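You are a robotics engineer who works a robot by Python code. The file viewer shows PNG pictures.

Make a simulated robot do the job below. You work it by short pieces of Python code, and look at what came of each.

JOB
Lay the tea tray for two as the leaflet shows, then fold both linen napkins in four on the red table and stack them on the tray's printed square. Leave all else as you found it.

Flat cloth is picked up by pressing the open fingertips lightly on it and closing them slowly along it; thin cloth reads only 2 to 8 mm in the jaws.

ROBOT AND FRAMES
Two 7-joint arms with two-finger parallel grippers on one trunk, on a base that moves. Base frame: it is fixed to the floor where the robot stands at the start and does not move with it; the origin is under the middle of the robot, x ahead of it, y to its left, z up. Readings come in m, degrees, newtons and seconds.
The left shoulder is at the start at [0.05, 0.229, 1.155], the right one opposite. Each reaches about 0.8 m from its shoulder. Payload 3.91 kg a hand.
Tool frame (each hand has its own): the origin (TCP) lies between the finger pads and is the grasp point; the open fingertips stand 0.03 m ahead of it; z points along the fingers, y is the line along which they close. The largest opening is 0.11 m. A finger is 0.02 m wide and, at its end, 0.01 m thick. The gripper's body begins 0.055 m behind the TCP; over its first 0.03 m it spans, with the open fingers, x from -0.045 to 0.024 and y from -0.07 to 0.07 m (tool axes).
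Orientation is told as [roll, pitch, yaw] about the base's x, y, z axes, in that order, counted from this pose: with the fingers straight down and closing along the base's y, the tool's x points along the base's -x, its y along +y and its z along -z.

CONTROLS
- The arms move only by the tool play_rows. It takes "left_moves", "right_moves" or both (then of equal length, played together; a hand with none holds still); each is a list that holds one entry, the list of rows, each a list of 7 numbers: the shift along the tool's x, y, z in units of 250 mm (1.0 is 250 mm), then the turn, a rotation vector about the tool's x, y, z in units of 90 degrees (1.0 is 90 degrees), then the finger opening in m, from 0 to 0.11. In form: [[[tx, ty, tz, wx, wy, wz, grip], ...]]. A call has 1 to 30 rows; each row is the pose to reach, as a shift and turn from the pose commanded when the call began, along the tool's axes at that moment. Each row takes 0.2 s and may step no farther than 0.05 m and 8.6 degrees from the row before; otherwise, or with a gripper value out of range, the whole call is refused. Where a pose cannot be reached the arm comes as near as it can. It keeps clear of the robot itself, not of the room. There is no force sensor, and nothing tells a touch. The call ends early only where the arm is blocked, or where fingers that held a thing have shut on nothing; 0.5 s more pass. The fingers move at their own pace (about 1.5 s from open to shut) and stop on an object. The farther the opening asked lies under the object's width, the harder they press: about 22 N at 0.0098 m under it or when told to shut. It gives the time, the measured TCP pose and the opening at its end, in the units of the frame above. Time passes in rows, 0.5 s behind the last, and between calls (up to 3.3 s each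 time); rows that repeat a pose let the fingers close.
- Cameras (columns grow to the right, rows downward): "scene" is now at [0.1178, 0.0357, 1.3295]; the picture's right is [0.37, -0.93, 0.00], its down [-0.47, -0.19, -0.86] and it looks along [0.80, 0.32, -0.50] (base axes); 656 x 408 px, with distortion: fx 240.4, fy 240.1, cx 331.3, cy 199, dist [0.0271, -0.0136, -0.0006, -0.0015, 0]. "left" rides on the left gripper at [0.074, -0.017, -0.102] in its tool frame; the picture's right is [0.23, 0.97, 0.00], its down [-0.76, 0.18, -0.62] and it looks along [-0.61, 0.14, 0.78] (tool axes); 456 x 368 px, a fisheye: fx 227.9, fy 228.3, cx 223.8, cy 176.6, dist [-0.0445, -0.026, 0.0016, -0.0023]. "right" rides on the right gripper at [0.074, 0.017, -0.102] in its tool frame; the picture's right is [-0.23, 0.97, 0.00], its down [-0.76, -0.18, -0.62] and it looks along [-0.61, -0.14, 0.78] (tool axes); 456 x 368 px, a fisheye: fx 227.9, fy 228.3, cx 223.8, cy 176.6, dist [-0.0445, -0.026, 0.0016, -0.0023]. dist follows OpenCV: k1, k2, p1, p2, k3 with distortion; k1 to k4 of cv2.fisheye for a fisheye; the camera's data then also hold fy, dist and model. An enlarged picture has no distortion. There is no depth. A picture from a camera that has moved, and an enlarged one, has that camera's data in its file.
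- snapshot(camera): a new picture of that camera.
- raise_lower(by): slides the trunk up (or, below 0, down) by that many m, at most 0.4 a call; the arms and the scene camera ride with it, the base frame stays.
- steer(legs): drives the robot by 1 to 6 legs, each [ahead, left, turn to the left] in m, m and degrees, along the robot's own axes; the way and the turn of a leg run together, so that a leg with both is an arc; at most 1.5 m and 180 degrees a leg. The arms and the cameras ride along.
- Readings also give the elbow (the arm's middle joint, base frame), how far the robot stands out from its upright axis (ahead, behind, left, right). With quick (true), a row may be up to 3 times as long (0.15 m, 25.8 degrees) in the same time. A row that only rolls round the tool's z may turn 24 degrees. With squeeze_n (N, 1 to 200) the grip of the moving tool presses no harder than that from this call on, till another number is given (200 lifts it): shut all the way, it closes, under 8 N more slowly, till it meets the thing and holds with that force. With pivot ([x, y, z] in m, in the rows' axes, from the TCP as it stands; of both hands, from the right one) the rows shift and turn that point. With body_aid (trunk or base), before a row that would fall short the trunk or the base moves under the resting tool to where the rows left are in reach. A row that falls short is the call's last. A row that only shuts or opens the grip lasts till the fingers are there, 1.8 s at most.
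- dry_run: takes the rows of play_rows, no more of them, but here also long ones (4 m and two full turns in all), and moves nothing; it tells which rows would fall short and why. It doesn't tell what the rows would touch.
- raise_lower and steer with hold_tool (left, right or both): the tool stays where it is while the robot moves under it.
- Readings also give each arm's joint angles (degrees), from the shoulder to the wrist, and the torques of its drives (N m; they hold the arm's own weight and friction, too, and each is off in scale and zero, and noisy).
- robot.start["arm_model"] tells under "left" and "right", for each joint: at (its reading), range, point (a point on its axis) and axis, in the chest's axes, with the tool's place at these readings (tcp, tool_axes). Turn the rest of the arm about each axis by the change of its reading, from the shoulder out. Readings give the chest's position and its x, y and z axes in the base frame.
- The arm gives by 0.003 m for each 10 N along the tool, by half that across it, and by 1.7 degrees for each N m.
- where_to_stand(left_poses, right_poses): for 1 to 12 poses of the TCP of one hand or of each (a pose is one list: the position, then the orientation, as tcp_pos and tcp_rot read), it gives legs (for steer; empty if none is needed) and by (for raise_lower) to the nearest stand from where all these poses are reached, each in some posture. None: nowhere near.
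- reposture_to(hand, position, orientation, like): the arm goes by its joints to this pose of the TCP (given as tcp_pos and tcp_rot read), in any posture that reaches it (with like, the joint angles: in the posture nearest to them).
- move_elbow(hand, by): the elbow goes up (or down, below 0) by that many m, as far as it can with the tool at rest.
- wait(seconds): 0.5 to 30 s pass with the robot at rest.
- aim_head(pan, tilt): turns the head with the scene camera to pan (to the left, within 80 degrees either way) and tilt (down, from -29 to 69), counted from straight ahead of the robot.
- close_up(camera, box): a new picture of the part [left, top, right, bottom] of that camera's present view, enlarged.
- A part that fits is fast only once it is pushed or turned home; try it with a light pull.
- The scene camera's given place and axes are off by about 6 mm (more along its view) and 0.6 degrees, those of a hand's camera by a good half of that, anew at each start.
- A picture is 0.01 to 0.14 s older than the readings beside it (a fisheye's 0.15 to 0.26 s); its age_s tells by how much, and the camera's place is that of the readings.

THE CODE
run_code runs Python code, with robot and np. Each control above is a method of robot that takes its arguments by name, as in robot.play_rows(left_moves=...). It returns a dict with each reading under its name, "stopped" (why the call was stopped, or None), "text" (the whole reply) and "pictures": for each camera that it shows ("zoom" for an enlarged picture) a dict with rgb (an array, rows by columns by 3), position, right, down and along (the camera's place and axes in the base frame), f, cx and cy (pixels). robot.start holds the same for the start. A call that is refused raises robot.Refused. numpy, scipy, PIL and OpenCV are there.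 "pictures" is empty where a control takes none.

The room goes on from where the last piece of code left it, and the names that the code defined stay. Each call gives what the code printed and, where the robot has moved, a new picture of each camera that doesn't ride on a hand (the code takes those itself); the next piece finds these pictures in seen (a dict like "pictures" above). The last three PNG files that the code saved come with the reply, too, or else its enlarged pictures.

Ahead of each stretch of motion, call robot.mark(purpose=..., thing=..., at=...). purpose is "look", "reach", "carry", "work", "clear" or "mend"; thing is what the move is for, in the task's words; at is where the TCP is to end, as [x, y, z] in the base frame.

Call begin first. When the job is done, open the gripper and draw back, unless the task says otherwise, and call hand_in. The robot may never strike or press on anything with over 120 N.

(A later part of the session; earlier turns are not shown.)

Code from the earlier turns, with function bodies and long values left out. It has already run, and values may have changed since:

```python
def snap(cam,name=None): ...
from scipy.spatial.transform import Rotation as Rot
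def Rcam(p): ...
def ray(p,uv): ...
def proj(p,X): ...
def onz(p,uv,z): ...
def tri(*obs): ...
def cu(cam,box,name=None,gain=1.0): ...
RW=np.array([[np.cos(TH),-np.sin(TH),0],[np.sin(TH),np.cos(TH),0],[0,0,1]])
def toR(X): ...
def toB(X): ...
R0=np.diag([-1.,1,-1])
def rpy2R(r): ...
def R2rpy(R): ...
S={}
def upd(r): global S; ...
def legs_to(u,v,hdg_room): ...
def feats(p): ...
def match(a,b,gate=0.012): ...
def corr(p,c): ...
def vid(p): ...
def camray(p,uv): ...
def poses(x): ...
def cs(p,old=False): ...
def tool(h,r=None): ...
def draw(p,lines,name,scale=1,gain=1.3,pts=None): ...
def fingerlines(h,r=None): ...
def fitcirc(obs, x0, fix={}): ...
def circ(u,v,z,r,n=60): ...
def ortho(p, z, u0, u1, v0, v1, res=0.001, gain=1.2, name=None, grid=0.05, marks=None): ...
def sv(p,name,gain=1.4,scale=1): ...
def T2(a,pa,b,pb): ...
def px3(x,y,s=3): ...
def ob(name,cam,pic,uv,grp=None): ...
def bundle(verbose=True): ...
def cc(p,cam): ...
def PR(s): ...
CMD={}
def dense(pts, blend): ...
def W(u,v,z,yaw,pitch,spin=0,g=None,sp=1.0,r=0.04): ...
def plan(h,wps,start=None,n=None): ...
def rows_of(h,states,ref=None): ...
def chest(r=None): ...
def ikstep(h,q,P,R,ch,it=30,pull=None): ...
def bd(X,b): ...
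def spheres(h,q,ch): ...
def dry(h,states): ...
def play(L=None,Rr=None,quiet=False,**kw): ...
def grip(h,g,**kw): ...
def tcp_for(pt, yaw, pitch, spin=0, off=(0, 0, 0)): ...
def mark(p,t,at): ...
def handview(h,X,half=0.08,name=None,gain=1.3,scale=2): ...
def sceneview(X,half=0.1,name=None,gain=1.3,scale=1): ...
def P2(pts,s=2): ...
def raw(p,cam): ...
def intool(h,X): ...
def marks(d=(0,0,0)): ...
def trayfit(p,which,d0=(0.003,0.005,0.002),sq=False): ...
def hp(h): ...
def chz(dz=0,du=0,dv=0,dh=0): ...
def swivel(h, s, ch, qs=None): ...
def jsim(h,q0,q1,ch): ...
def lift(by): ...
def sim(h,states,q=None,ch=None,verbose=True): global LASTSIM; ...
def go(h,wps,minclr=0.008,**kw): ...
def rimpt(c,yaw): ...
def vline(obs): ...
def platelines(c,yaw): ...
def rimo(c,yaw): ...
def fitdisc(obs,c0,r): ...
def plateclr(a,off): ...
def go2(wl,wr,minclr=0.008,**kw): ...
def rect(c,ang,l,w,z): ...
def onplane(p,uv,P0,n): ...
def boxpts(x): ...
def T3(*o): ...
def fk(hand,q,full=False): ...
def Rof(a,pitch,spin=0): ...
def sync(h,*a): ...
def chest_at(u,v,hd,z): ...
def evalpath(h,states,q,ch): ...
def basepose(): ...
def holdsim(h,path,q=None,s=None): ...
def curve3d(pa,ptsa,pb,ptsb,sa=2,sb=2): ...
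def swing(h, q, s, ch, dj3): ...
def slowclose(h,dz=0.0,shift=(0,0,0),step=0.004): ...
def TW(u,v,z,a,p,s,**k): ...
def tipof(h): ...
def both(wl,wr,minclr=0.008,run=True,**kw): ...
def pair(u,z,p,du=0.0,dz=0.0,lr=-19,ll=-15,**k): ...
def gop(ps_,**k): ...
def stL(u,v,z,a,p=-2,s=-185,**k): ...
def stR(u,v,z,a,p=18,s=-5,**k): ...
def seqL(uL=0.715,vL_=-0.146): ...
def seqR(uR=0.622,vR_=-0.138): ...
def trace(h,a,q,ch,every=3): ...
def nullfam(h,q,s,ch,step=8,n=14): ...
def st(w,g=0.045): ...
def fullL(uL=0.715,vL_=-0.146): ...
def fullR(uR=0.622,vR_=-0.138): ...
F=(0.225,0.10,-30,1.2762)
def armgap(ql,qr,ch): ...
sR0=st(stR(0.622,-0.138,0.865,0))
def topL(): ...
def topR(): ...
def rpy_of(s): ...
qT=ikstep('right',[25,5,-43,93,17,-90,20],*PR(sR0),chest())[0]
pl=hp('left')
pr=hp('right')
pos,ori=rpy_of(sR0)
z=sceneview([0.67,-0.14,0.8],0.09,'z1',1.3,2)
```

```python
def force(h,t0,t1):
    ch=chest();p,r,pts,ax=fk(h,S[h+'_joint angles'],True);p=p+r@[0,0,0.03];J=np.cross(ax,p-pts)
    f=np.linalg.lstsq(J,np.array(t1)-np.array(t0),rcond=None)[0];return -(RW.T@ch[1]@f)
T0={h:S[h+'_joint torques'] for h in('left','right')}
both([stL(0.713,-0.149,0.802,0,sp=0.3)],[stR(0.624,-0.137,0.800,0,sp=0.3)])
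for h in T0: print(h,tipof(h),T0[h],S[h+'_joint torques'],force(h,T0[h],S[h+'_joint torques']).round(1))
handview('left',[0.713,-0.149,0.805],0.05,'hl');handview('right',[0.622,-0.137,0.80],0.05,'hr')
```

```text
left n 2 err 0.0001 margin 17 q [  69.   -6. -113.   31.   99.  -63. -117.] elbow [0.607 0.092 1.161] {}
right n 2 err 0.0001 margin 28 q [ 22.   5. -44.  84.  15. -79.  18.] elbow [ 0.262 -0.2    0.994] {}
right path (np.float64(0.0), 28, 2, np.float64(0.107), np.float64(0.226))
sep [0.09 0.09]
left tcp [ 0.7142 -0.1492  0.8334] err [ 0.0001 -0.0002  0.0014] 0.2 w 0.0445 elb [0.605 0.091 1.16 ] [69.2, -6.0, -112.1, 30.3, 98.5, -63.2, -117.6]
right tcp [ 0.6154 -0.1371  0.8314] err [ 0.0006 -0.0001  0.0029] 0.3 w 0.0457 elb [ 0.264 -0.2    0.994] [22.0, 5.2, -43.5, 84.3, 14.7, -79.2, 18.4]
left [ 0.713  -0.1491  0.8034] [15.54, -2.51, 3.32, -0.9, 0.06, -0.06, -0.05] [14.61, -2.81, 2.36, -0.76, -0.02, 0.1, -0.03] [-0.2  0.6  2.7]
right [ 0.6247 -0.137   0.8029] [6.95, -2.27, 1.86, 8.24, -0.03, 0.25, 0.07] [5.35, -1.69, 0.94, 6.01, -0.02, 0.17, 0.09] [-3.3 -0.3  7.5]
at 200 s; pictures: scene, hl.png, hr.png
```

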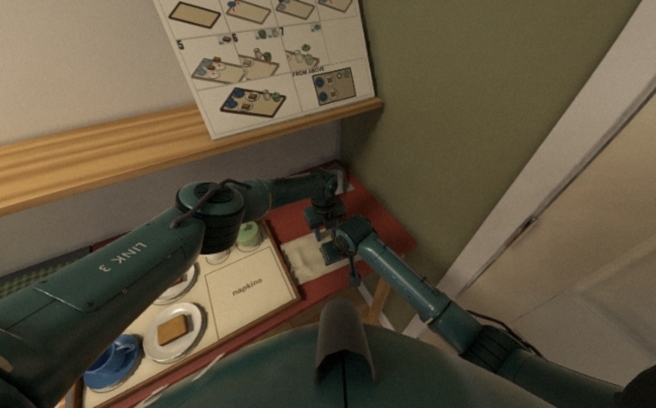

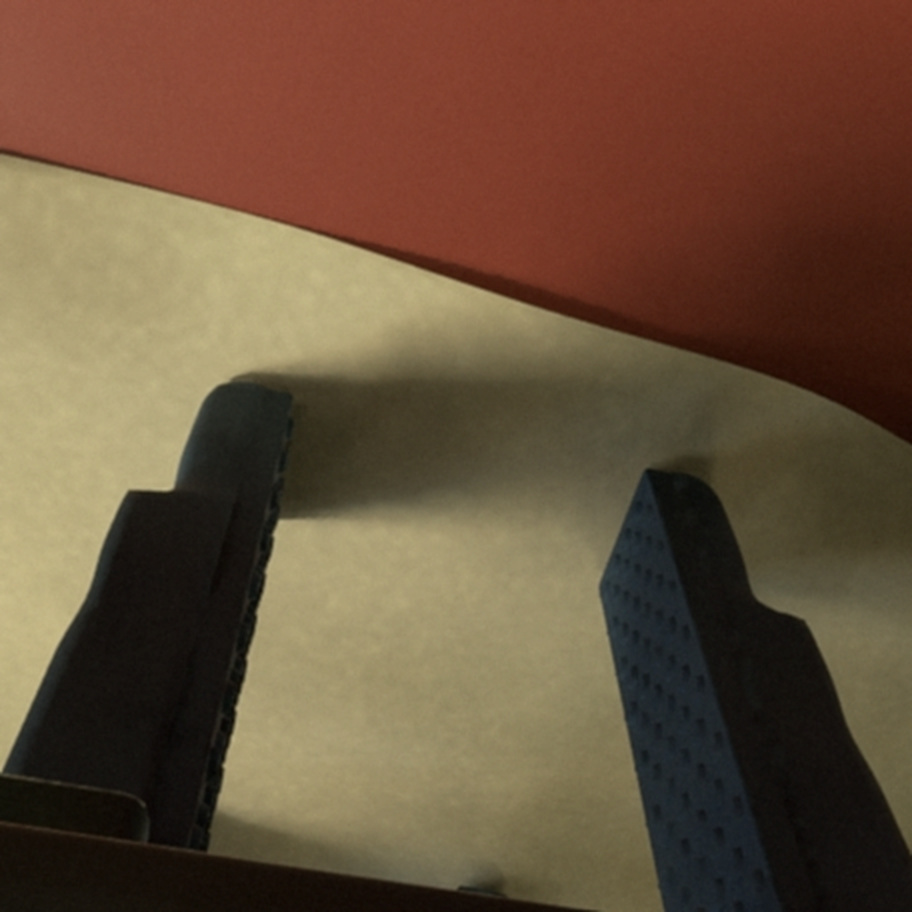

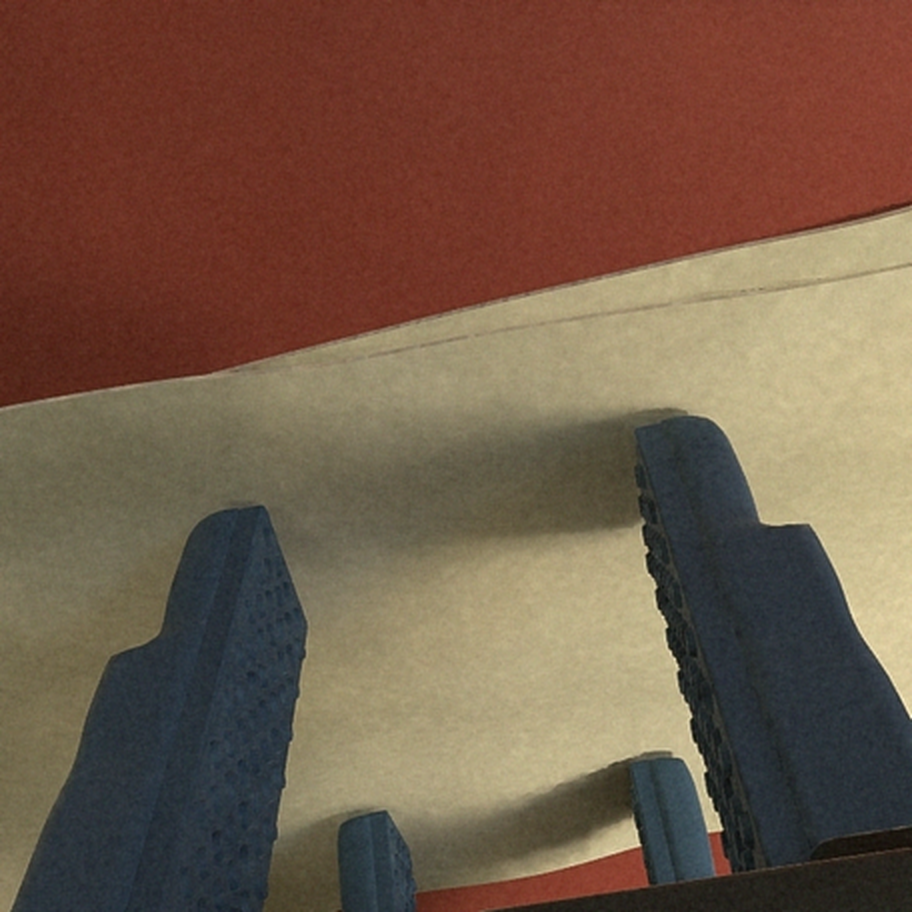

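```python
def closerows(h,dz=0.0,step=0.004):
    s=CMD[h].copy();ws=list(np.arange(s[6]-step,0.005,-step))+[0.0,0.0];rows=[]
    for w in ws:
        x=s.copy();x[2]+=dz;x[6]=w;rows.append(x)
    return rows
mark('work','beige linen napkin',CMD['right'])
play(L=closerows('left',-0.0008),Rr=closerows('right',0.0007))
z=sceneview([0.67,-0.14,0.8],0.14,'z1',1.3,2)
handview('left',[0.713,-0.149,0.805],0.06,'hl');handview('right',[0.622,-0.137,0.80],0.06,'hr')
```

```text
left tcp [ 0.7145 -0.1499  0.8337] err [ 0.0005 -0.0009  0.0025] 0.3 w 0.002 elb [0.604 0.09  1.16 ] [69.1, -6.3, -111.8, 29.8, 98.0, -63.5, -117.6]
right tcp [ 0.6148 -0.1366  0.8307] err [0.0001 0.0004 0.0015] 0.5 w 0.0022 elb [ 0.263 -0.2    0.994] [21.8, 5.3, -43.5, 84.5, 14.8, -79.1, 18.5]
at 218 s; pictures: scene, z1.png, hl.png, hr.png
```

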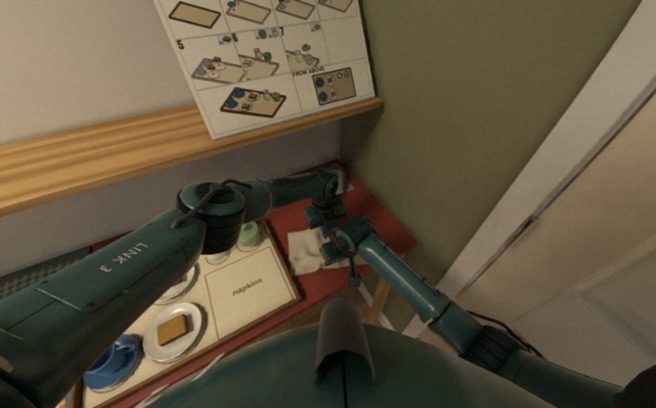

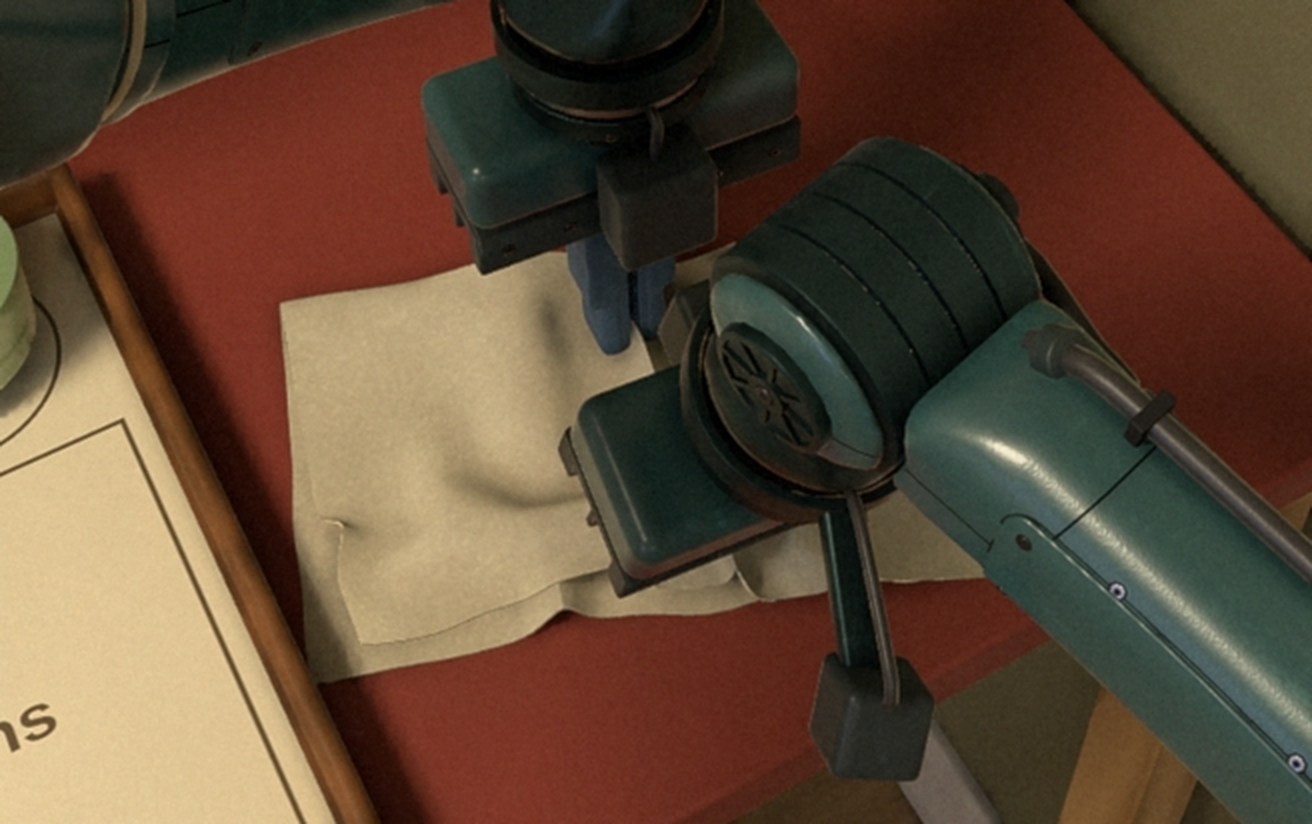

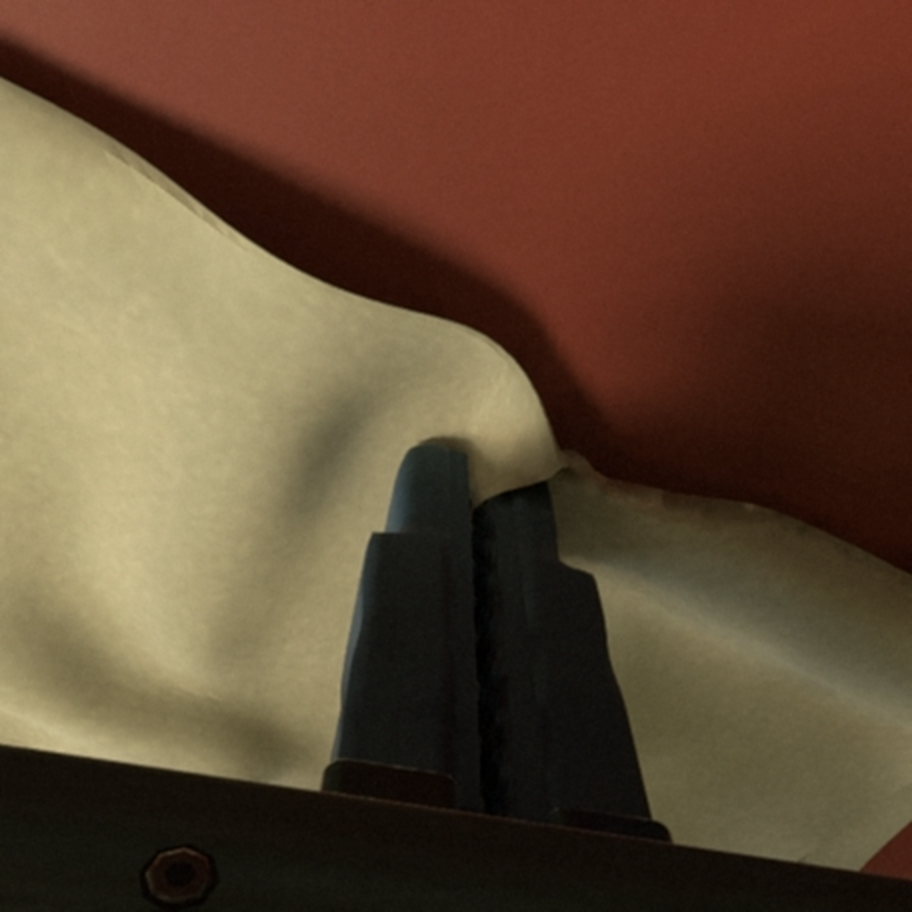

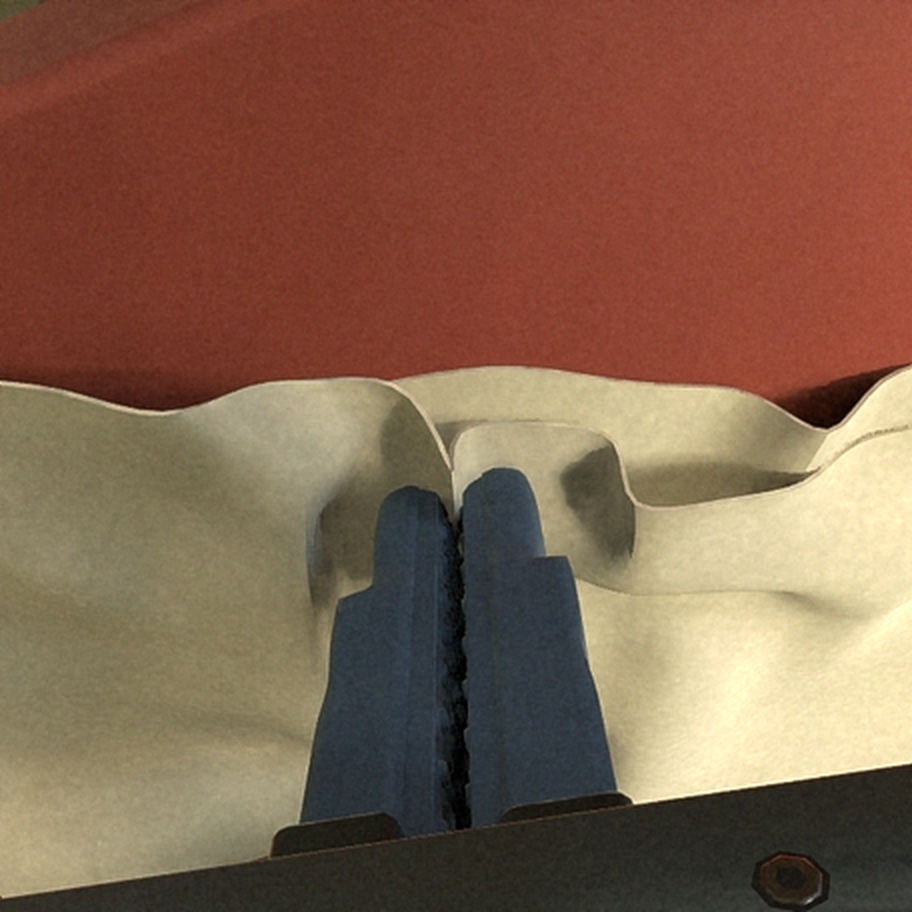

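```python
z=sceneview([0.67,-0.14,0.8],0.14,'z1',1.2,1)
ortho(z,0.799,0.53,0.80,-0.34,0.06,0.0005,name='o1',marks=[(0.713,-0.149),(0.624,-0.137)])
pl=hp('left');ortho(pl,0.803,0.53,0.80,-0.34,0.06,0.0005,name='o2',marks=[(0.713,-0.149),(0.624,-0.137)])
pr=hp('right');ortho(pr,0.799,0.53,0.80,-0.34,0.06,0.0005,name='o3',marks=[(0.713,-0.149),(0.624,-0.137)])
```

```text
at 218 s; pictures: o1.png, o2.png, o3.png
```

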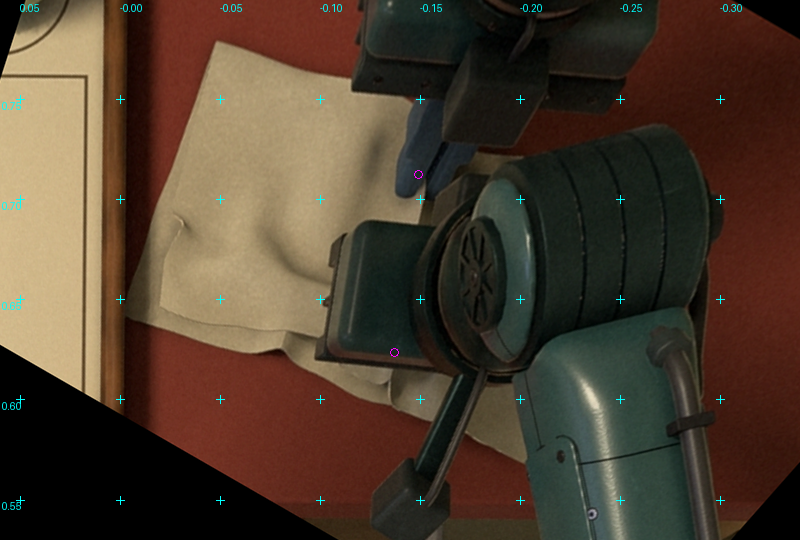

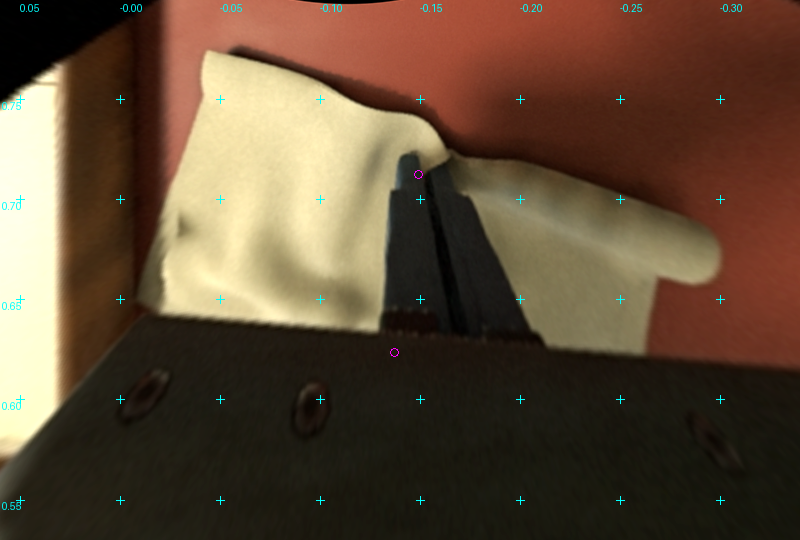

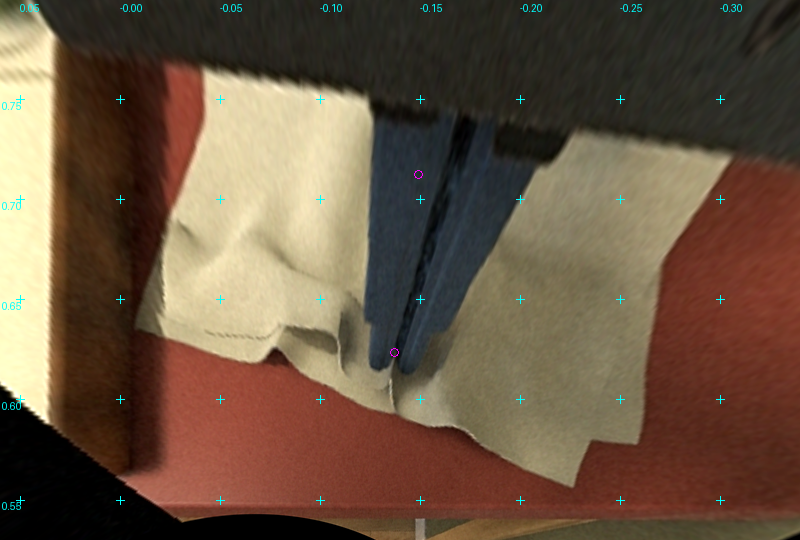

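```python
handview('left',[0.718,-0.149,0.81],0.03,'hl',gain=2.2);handview('right',[0.615,-0.137,0.805],0.03,'hr',gain=1.6)
z=sceneview([0.71,-0.15,0.81],0.04,'z1',1.6,2)
```

```text
at 218 s; pictures: hl.png, hr.png, z1.png
```

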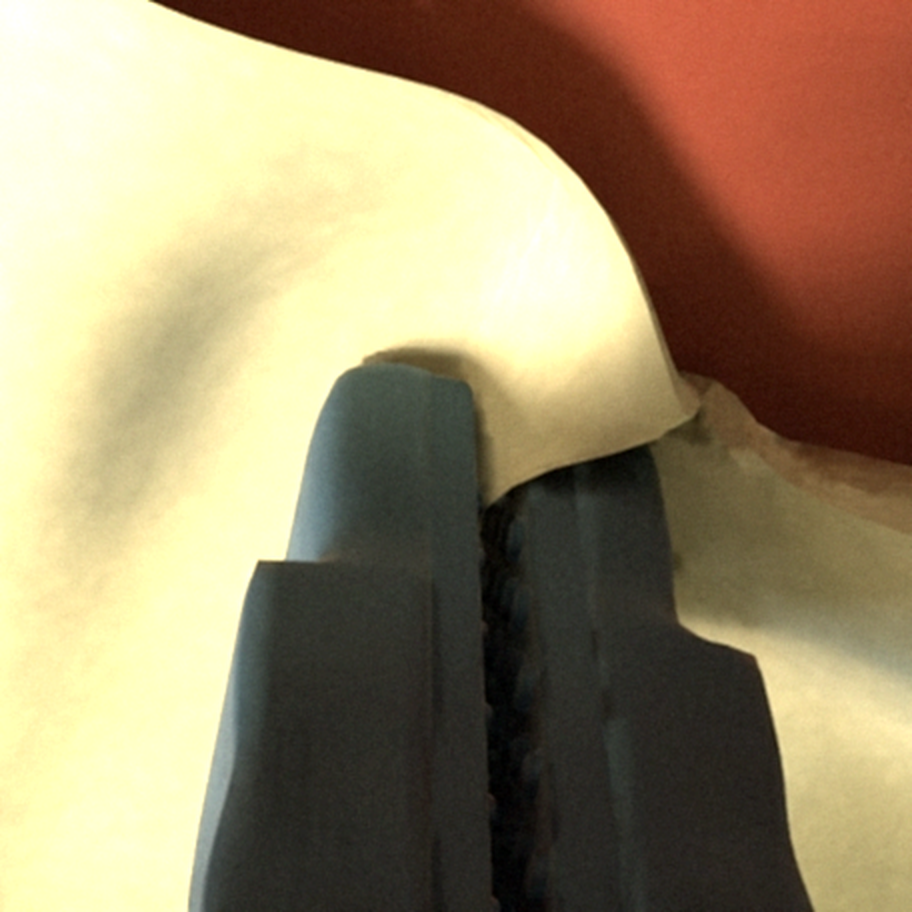

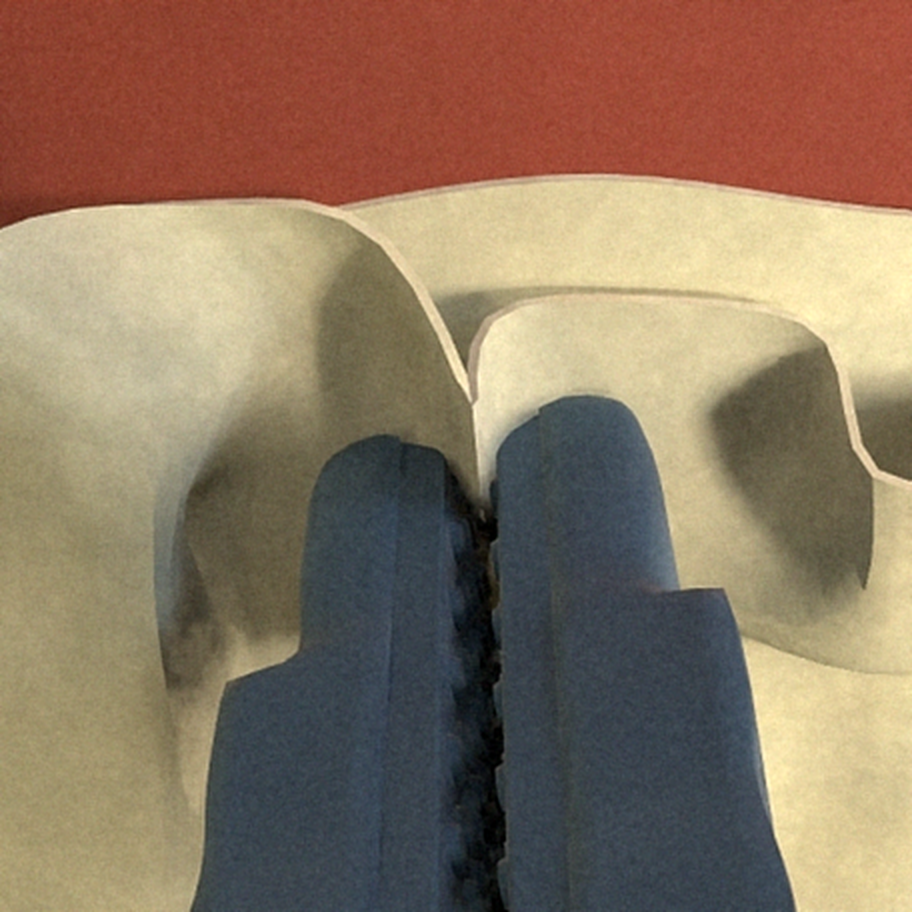

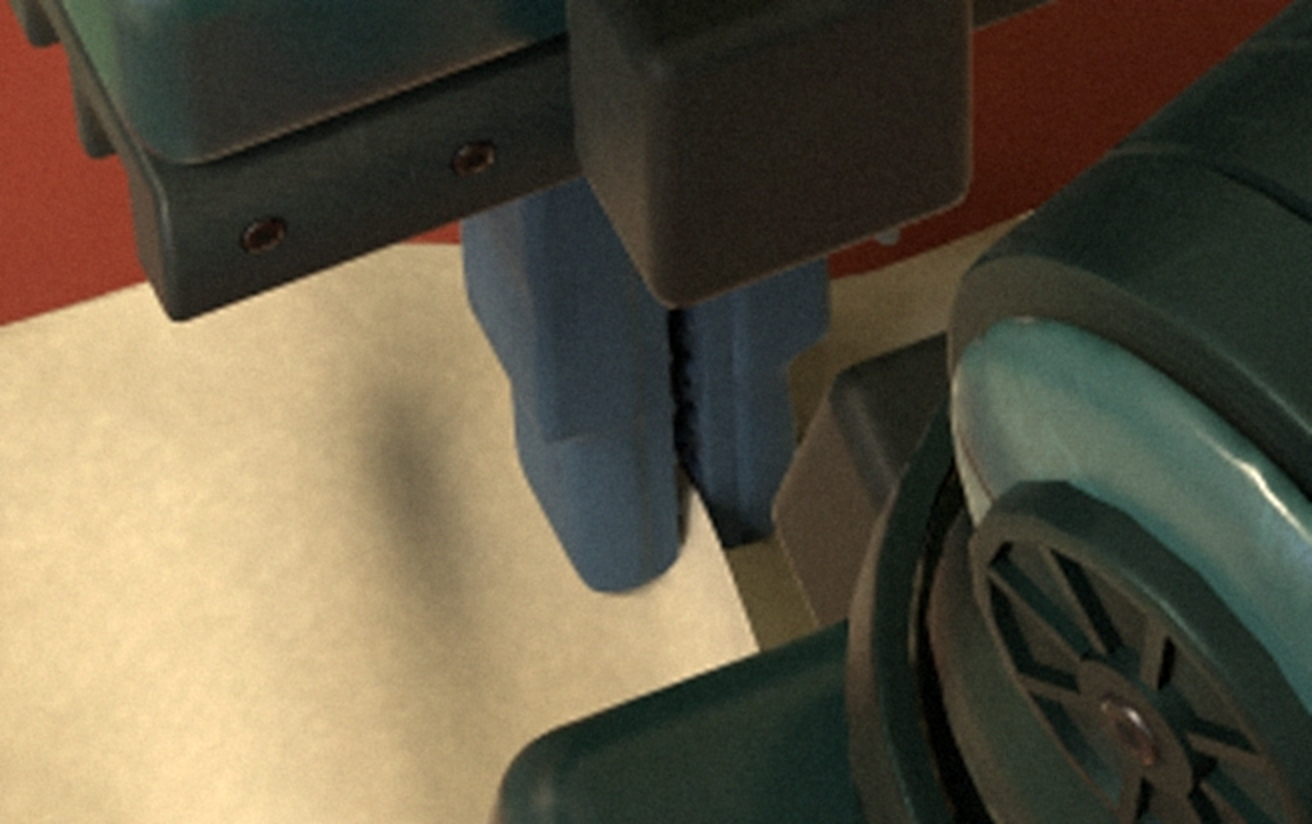

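```python
mark('mend','beige linen napkin',[0.60,-0.127,0.85])
a=CMD['left'].copy();b=CMD['right'].copy();a[2]+=0.004;b[2]+=0.003;a[6]=b[6]=0.014
a2=a.copy();b2=b.copy();a2[2]+=0.001;b2[2]+=0.001
wl=[stL(0.713,-0.149,0.825,0,g=0.014,r=0.008),stL(0.724,-0.158,0.828,0,-2,-195,g=0.036)]
wr=[stR(0.624,-0.137,0.823,0,g=0.014,r=0.008),stR(0.610,-0.128,0.826,0,18,-17,g=0.036)]
n=5;A_=np.r_[[a,a2],plan('left',wl,start=a2,n=n)];B_=np.r_[[b,b2],plan('right',wr,start=b2,n=n)]
sim('left',A_);sim('right',B_)
play(L=A_,Rr=B_)
z=sceneview([0.67,-0.14,0.8],0.14,'z1',1.2,2)
pl=handview('left',[0.725,-0.158,0.805],0.07,'hl');pr=handview('right',[0.612,-0.128,0.80],0.07,'hr')
```

```text
left n 7 err 0.0001 margin 16 q [  71.   -7. -110.   28.   99.  -66. -129.] elbow [0.605 0.085 1.172] {}
right n 7 err 0.0000 margin 27 q [ 19.   4. -41.  92.  12. -85.  29.] elbow [ 0.251 -0.187  0.987] {}
left tcp [ 0.7253 -0.1582  0.8578] err [ 0.0002 -0.0002 -0.0002] 0.2 w 0.0365 elb [0.606 0.083 1.174] [72.0, -7.2, -113.1, 28.4, 101.6, -65.5, -129.1]
right tcp [ 0.6012 -0.1275  0.855 ] err [0.0004 0.0005 0.0005] 0.3 w 0.0365 elb [ 0.251 -0.187  0.986] [18.4, 4.0, -40.5, 91.9, 11.6, -85.4, 29.1]
at 220 s; pictures: scene, z1.png, hl.png, hr.png
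```

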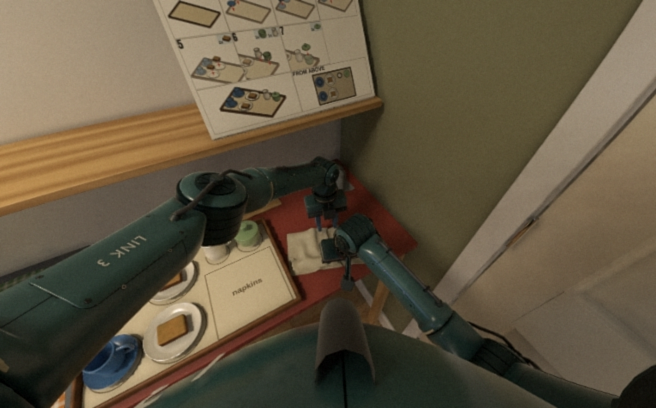

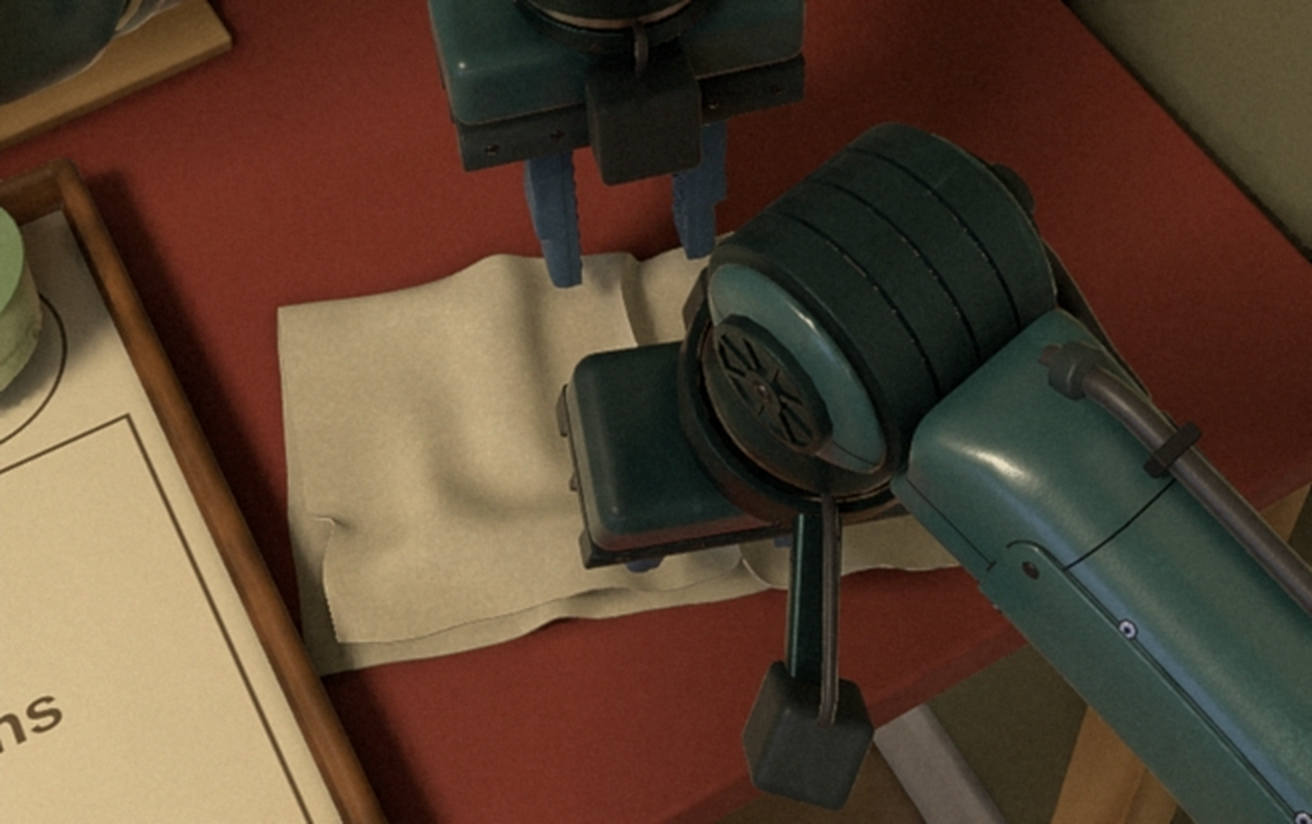

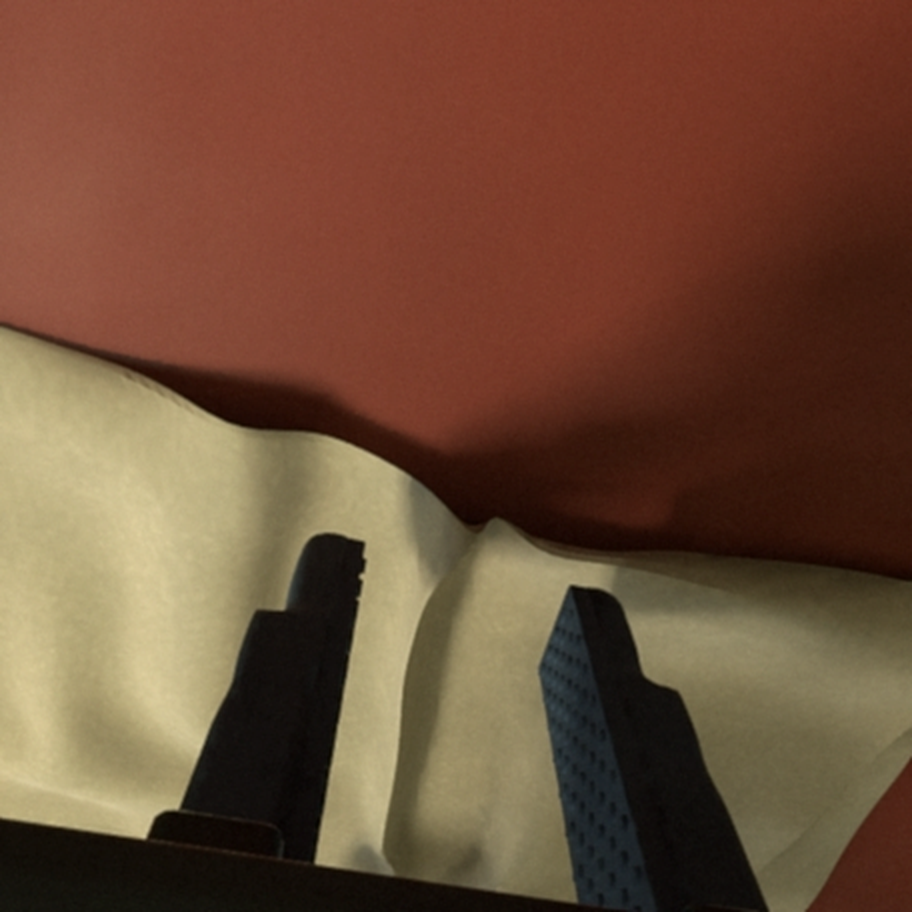

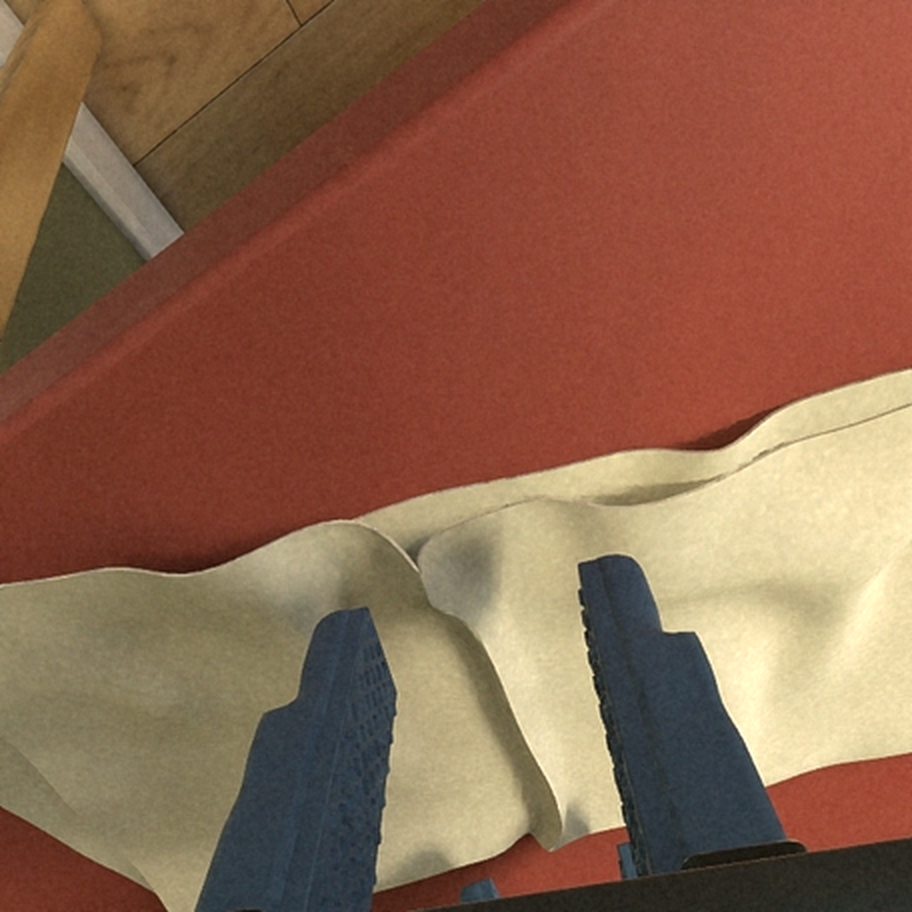

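```python
ortho(pr,0.7985,0.57,0.67,-0.20,-0.06,0.00016,name='o1',grid=0.01,gain=1.1)
ortho(pl,0.806,0.68,0.78,-0.23,-0.09,0.00016,name='o2',grid=0.01,gain=1.3)
a=ortho(hp('right'),0.799,0.53,0.80,-0.34,0.06,0.0005,name='o3')
print(tipof('left'),tipof('right'))
```

```text
[ 0.7242 -0.1581  0.8278] [ 0.6105 -0.1274  0.8265]
at 220 s; pictures: o1.png, o2.png, o3.png
```

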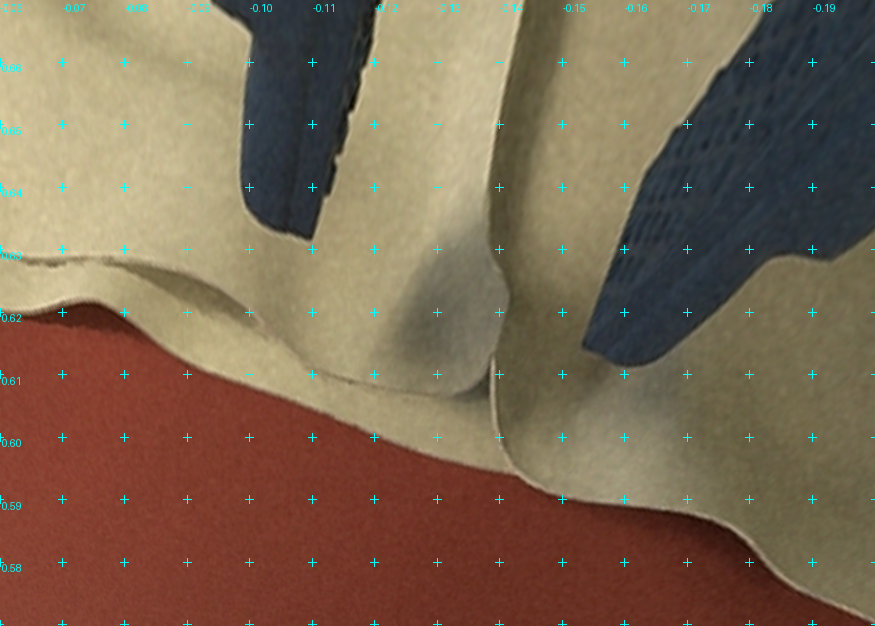

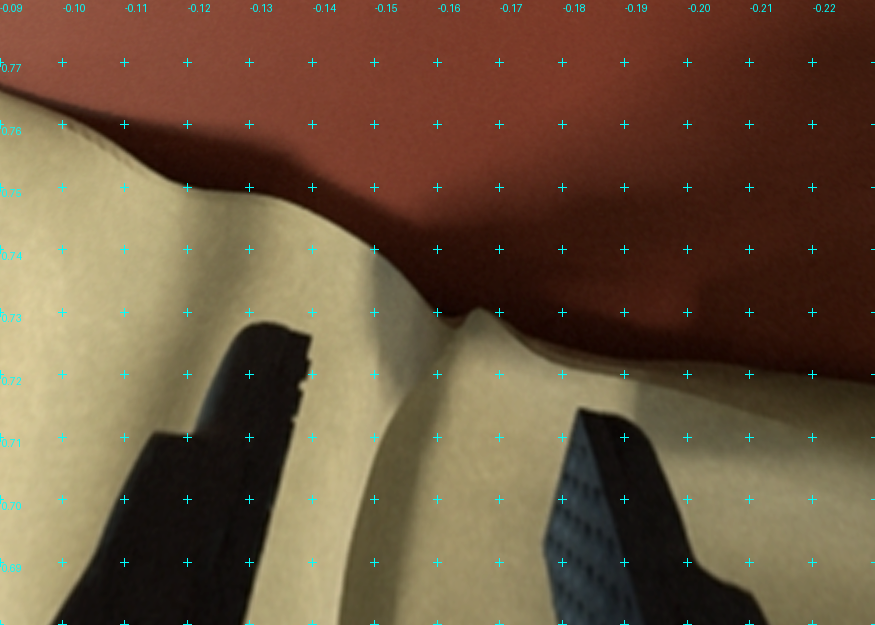

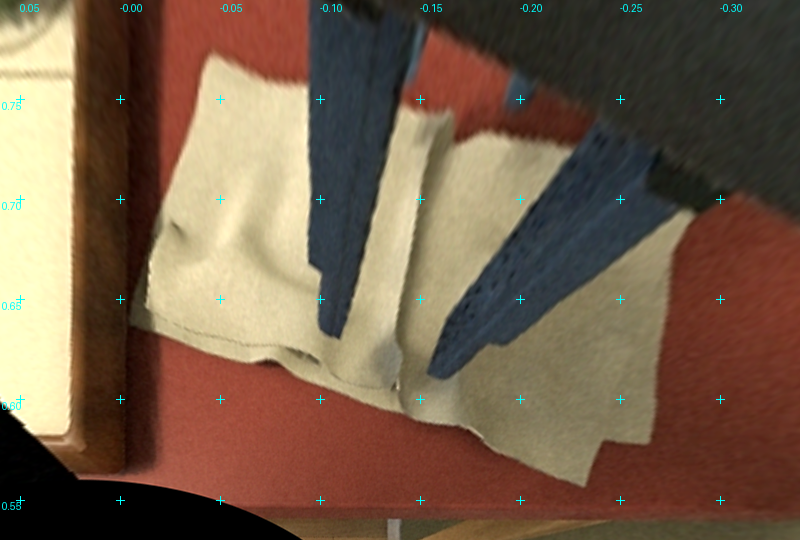

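```python
def raytool(h,pic,X):
    P,R=tool(h);o=R.T@(np.array(pic['position'])-P);d=R.T@(toB(X)-pic['position']);t=(0.03-o[2])/d[2];return o+t*d
print(raytool('right',pr,[0.6315,-0.1103,0.7985]),raytool('right',pr,[0.6145,-0.1533,0.7985]),raytool('right',pr,[0.643,-0.163,0.7985]))
print(raytool('left',pl,[0.726,-0.140,0.806]),raytool('left',pl,[0.7145,-0.1828,0.806]),raytool('left',pl,[0.692,-0.177,0.806]))
for p_ in (-2,2,5):
    a=plan('left',[stL(0.728,-0.162,0.801,0,p_,-204)]);sim('left',a)
s=st(stL(0.720,-0.180,0.801,0,2,-204));sim('left',[s])
a=plan('right',[stR(0.609,-0.134,0.801,0,24,-17)]);sim('right',a)
```

```text
[0.0105 0.0183 0.03  ] [ 0.0106 -0.0192  0.03  ] [-0.0085 -0.0185  0.03  ]
[ 0.0084 -0.0181  0.03  ] [0.0084 0.0195 0.03  ] [-0.0108  0.0194  0.03  ]
left n 4 err 0.0039 margin 6 q [  65.  -16. -110.    8.  101.  -65. -149.] elbow [0.562 0.056 1.147] {}
left n 4 err 0.0000 margin 11 q [  68.  -12. -115.   20.   99.  -62. -140.] elbow [0.582 0.069 1.154] {}
left n 4 err 0.0001 margin 14 q [  70.   -9. -117.   28.   96.  -59. -133.] elbow [0.594 0.078 1.161] {}
left n 1 err 0.0040 margin 5 q [  65.  -18. -108.    8.   94.  -63. -145.] elbow [0.55  0.047 1.147] {}
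right n 3 err 0.0000 margin 28 q [ 14.   7. -41.  92.  10. -74.  29.] elbow [ 0.225 -0.189  0.979] {}
at 220 s; pictures: none, as the robot has not moved
```

```python
def tip_for(corner,off,a,p,s):
    R=Rof(a,p,s);return np.array(corner)-toR(R@np.array(off))
# right: room-left finger, near inner corner on the band
tR=tip_for([0.6045,-0.1165,0.7978],[0.0105,0.0183,0],0,24,-17);print(tR)
R=Rof(0,24,-17);print('other corner',tR+toR(R@np.array([0.0105,-0.019,0])))
tL=np.array([0.7335,-0.166,0.8025]);R=Rof(0,8,-205)
for x in(-0.0108,0.0084): print([ (tL+toR(R@np.array([x,y,0]))).round(4) for y in(-0.018,0.019)])
sim('left',[st(stL(0.727,-0.182,0.8015,0,8,-205))])
T0={h:S[h+'_joint torques'] for h in('left','right')}
both([stL(tL[0],tL[1],0.818,0,8,-205,r=0.008),stL(*tL,0,8,-205,sp=0.3)],[stR(tR[0],tR[1],0.816,0,24,-17,r=0.008),stR(*tR,0,24,-17,sp=0.3)])
for h in T0: print(h,tipof(h),force(h,T0[h],S[h+'_joint torques']).round(1))
pl=handview('left',tL,0.04,'hl',gain=1.8);pr=handview('right',tR,0.04,'hr')
```

```text
[ 0.6088 -0.1371  0.7997]
other corner [ 0.5945 -0.1522  0.7934]
[array([ 0.7313, -0.1451,  0.8022]), array([ 0.7159, -0.1787,  0.8   ])]
[array([ 0.7486, -0.1532,  0.8046]), array([ 0.7331, -0.1868,  0.8024])]
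left n 1 err 0.0001 margin 6 q [  66.  -17. -118.   14.   96.  -60. -138.] elbow [0.558 0.051 1.15 ] {}
left n 5 err 0.0000 margin 13 q [  70.  -10. -119.   28.   94.  -58. -131.] elbow [0.592 0.075 1.163] {}
right n 5 err 0.0001 margin 28 q [ 14.   7. -40.  91.  10. -74.  29.] elbow [ 0.224 -0.191  0.98 ] {}
right path (np.float64(0.0), 28, 2, np.float64(0.124), np.float64(0.213))
sep [0.119 0.122 0.126 0.128 0.128]
left tcp [ 0.7291 -0.1663  0.8354] err [-0.0002 -0.0003  0.0032] 0.3 w 0.036 elb [0.592 0.074 1.162] [69.7, -10.1, -117.5, 27.6, 93.3, -58.9, -131.4]
right tcp [ 0.5975 -0.1368  0.833 ] err [0.0009 0.0003 0.0059] 0.8 w 0.0365 elb [ 0.224 -0.191  0.98 ] [14.3, 7.1, -40.4, 92.2, 9.5, -74.3, 28.6]
left [ 0.7332 -0.1664  0.8057] [-0.7  1.2  6.5]
right [ 0.61   -0.137   0.8058] [-8.4 -1.2 16.8]
at 222 s; pictures: scene, hl.png, hr.png
```

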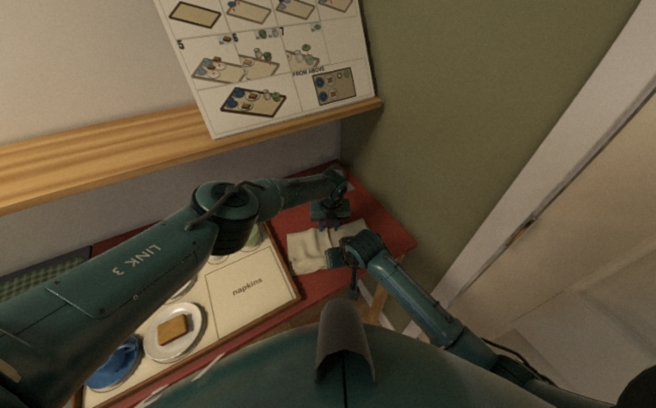

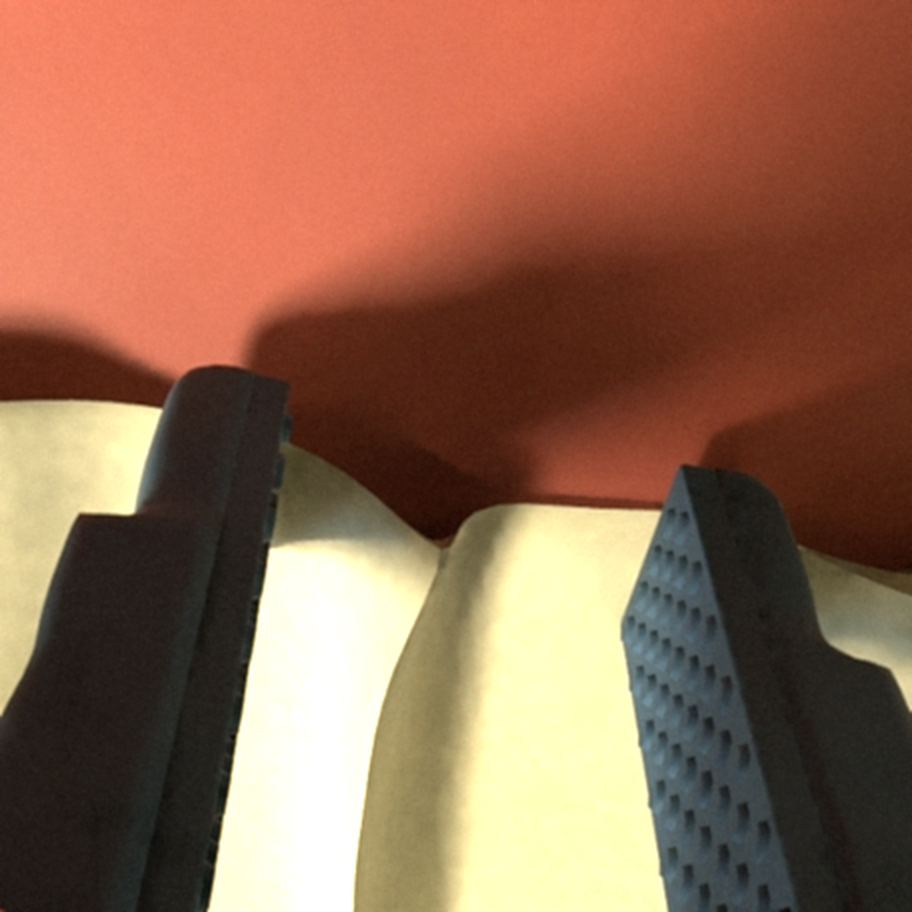

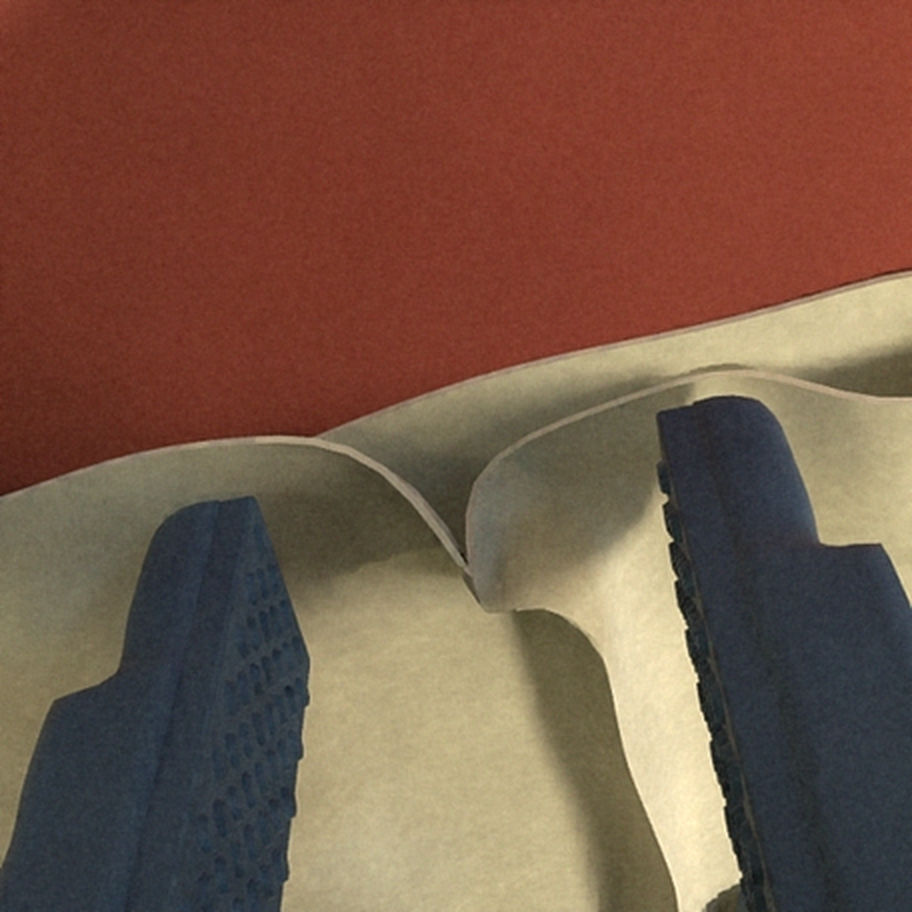

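```python
from scipy.optimize import brentq
def level(p,s): return brentq(lambda a:Rof(a,p,s)[2,1],-40,40)
print(level(24,-17),level(8,-205))
ortho(pr,0.7985,0.58,0.635,-0.175,-0.095,0.0001,name='o1',grid=0.005,gain=1.2)
ortho(pl,0.804,0.70,0.755,-0.205,-0.125,0.0001,name='o2',grid=0.005,gain=1.6)
P,R=tool('right');print([toR(P+R@[0.0105,y,0.03]).round(4) for y in(0.0183,-0.019)])
P,R=tool('left');print([toR(P+R@[-0.0108,y,0.03]).round(4) for y in(-0.018,0.019)])
```

```text
-7.823393051921299 -3.7575872432223134
[array([ 0.6057, -0.1164,  0.8037]), array([ 0.5959, -0.1521,  0.7993])]
[array([ 0.7309, -0.1455,  0.8053]), array([ 0.7156, -0.1791,  0.8033])]
at 222 s; pictures: o1.png, o2.png
```

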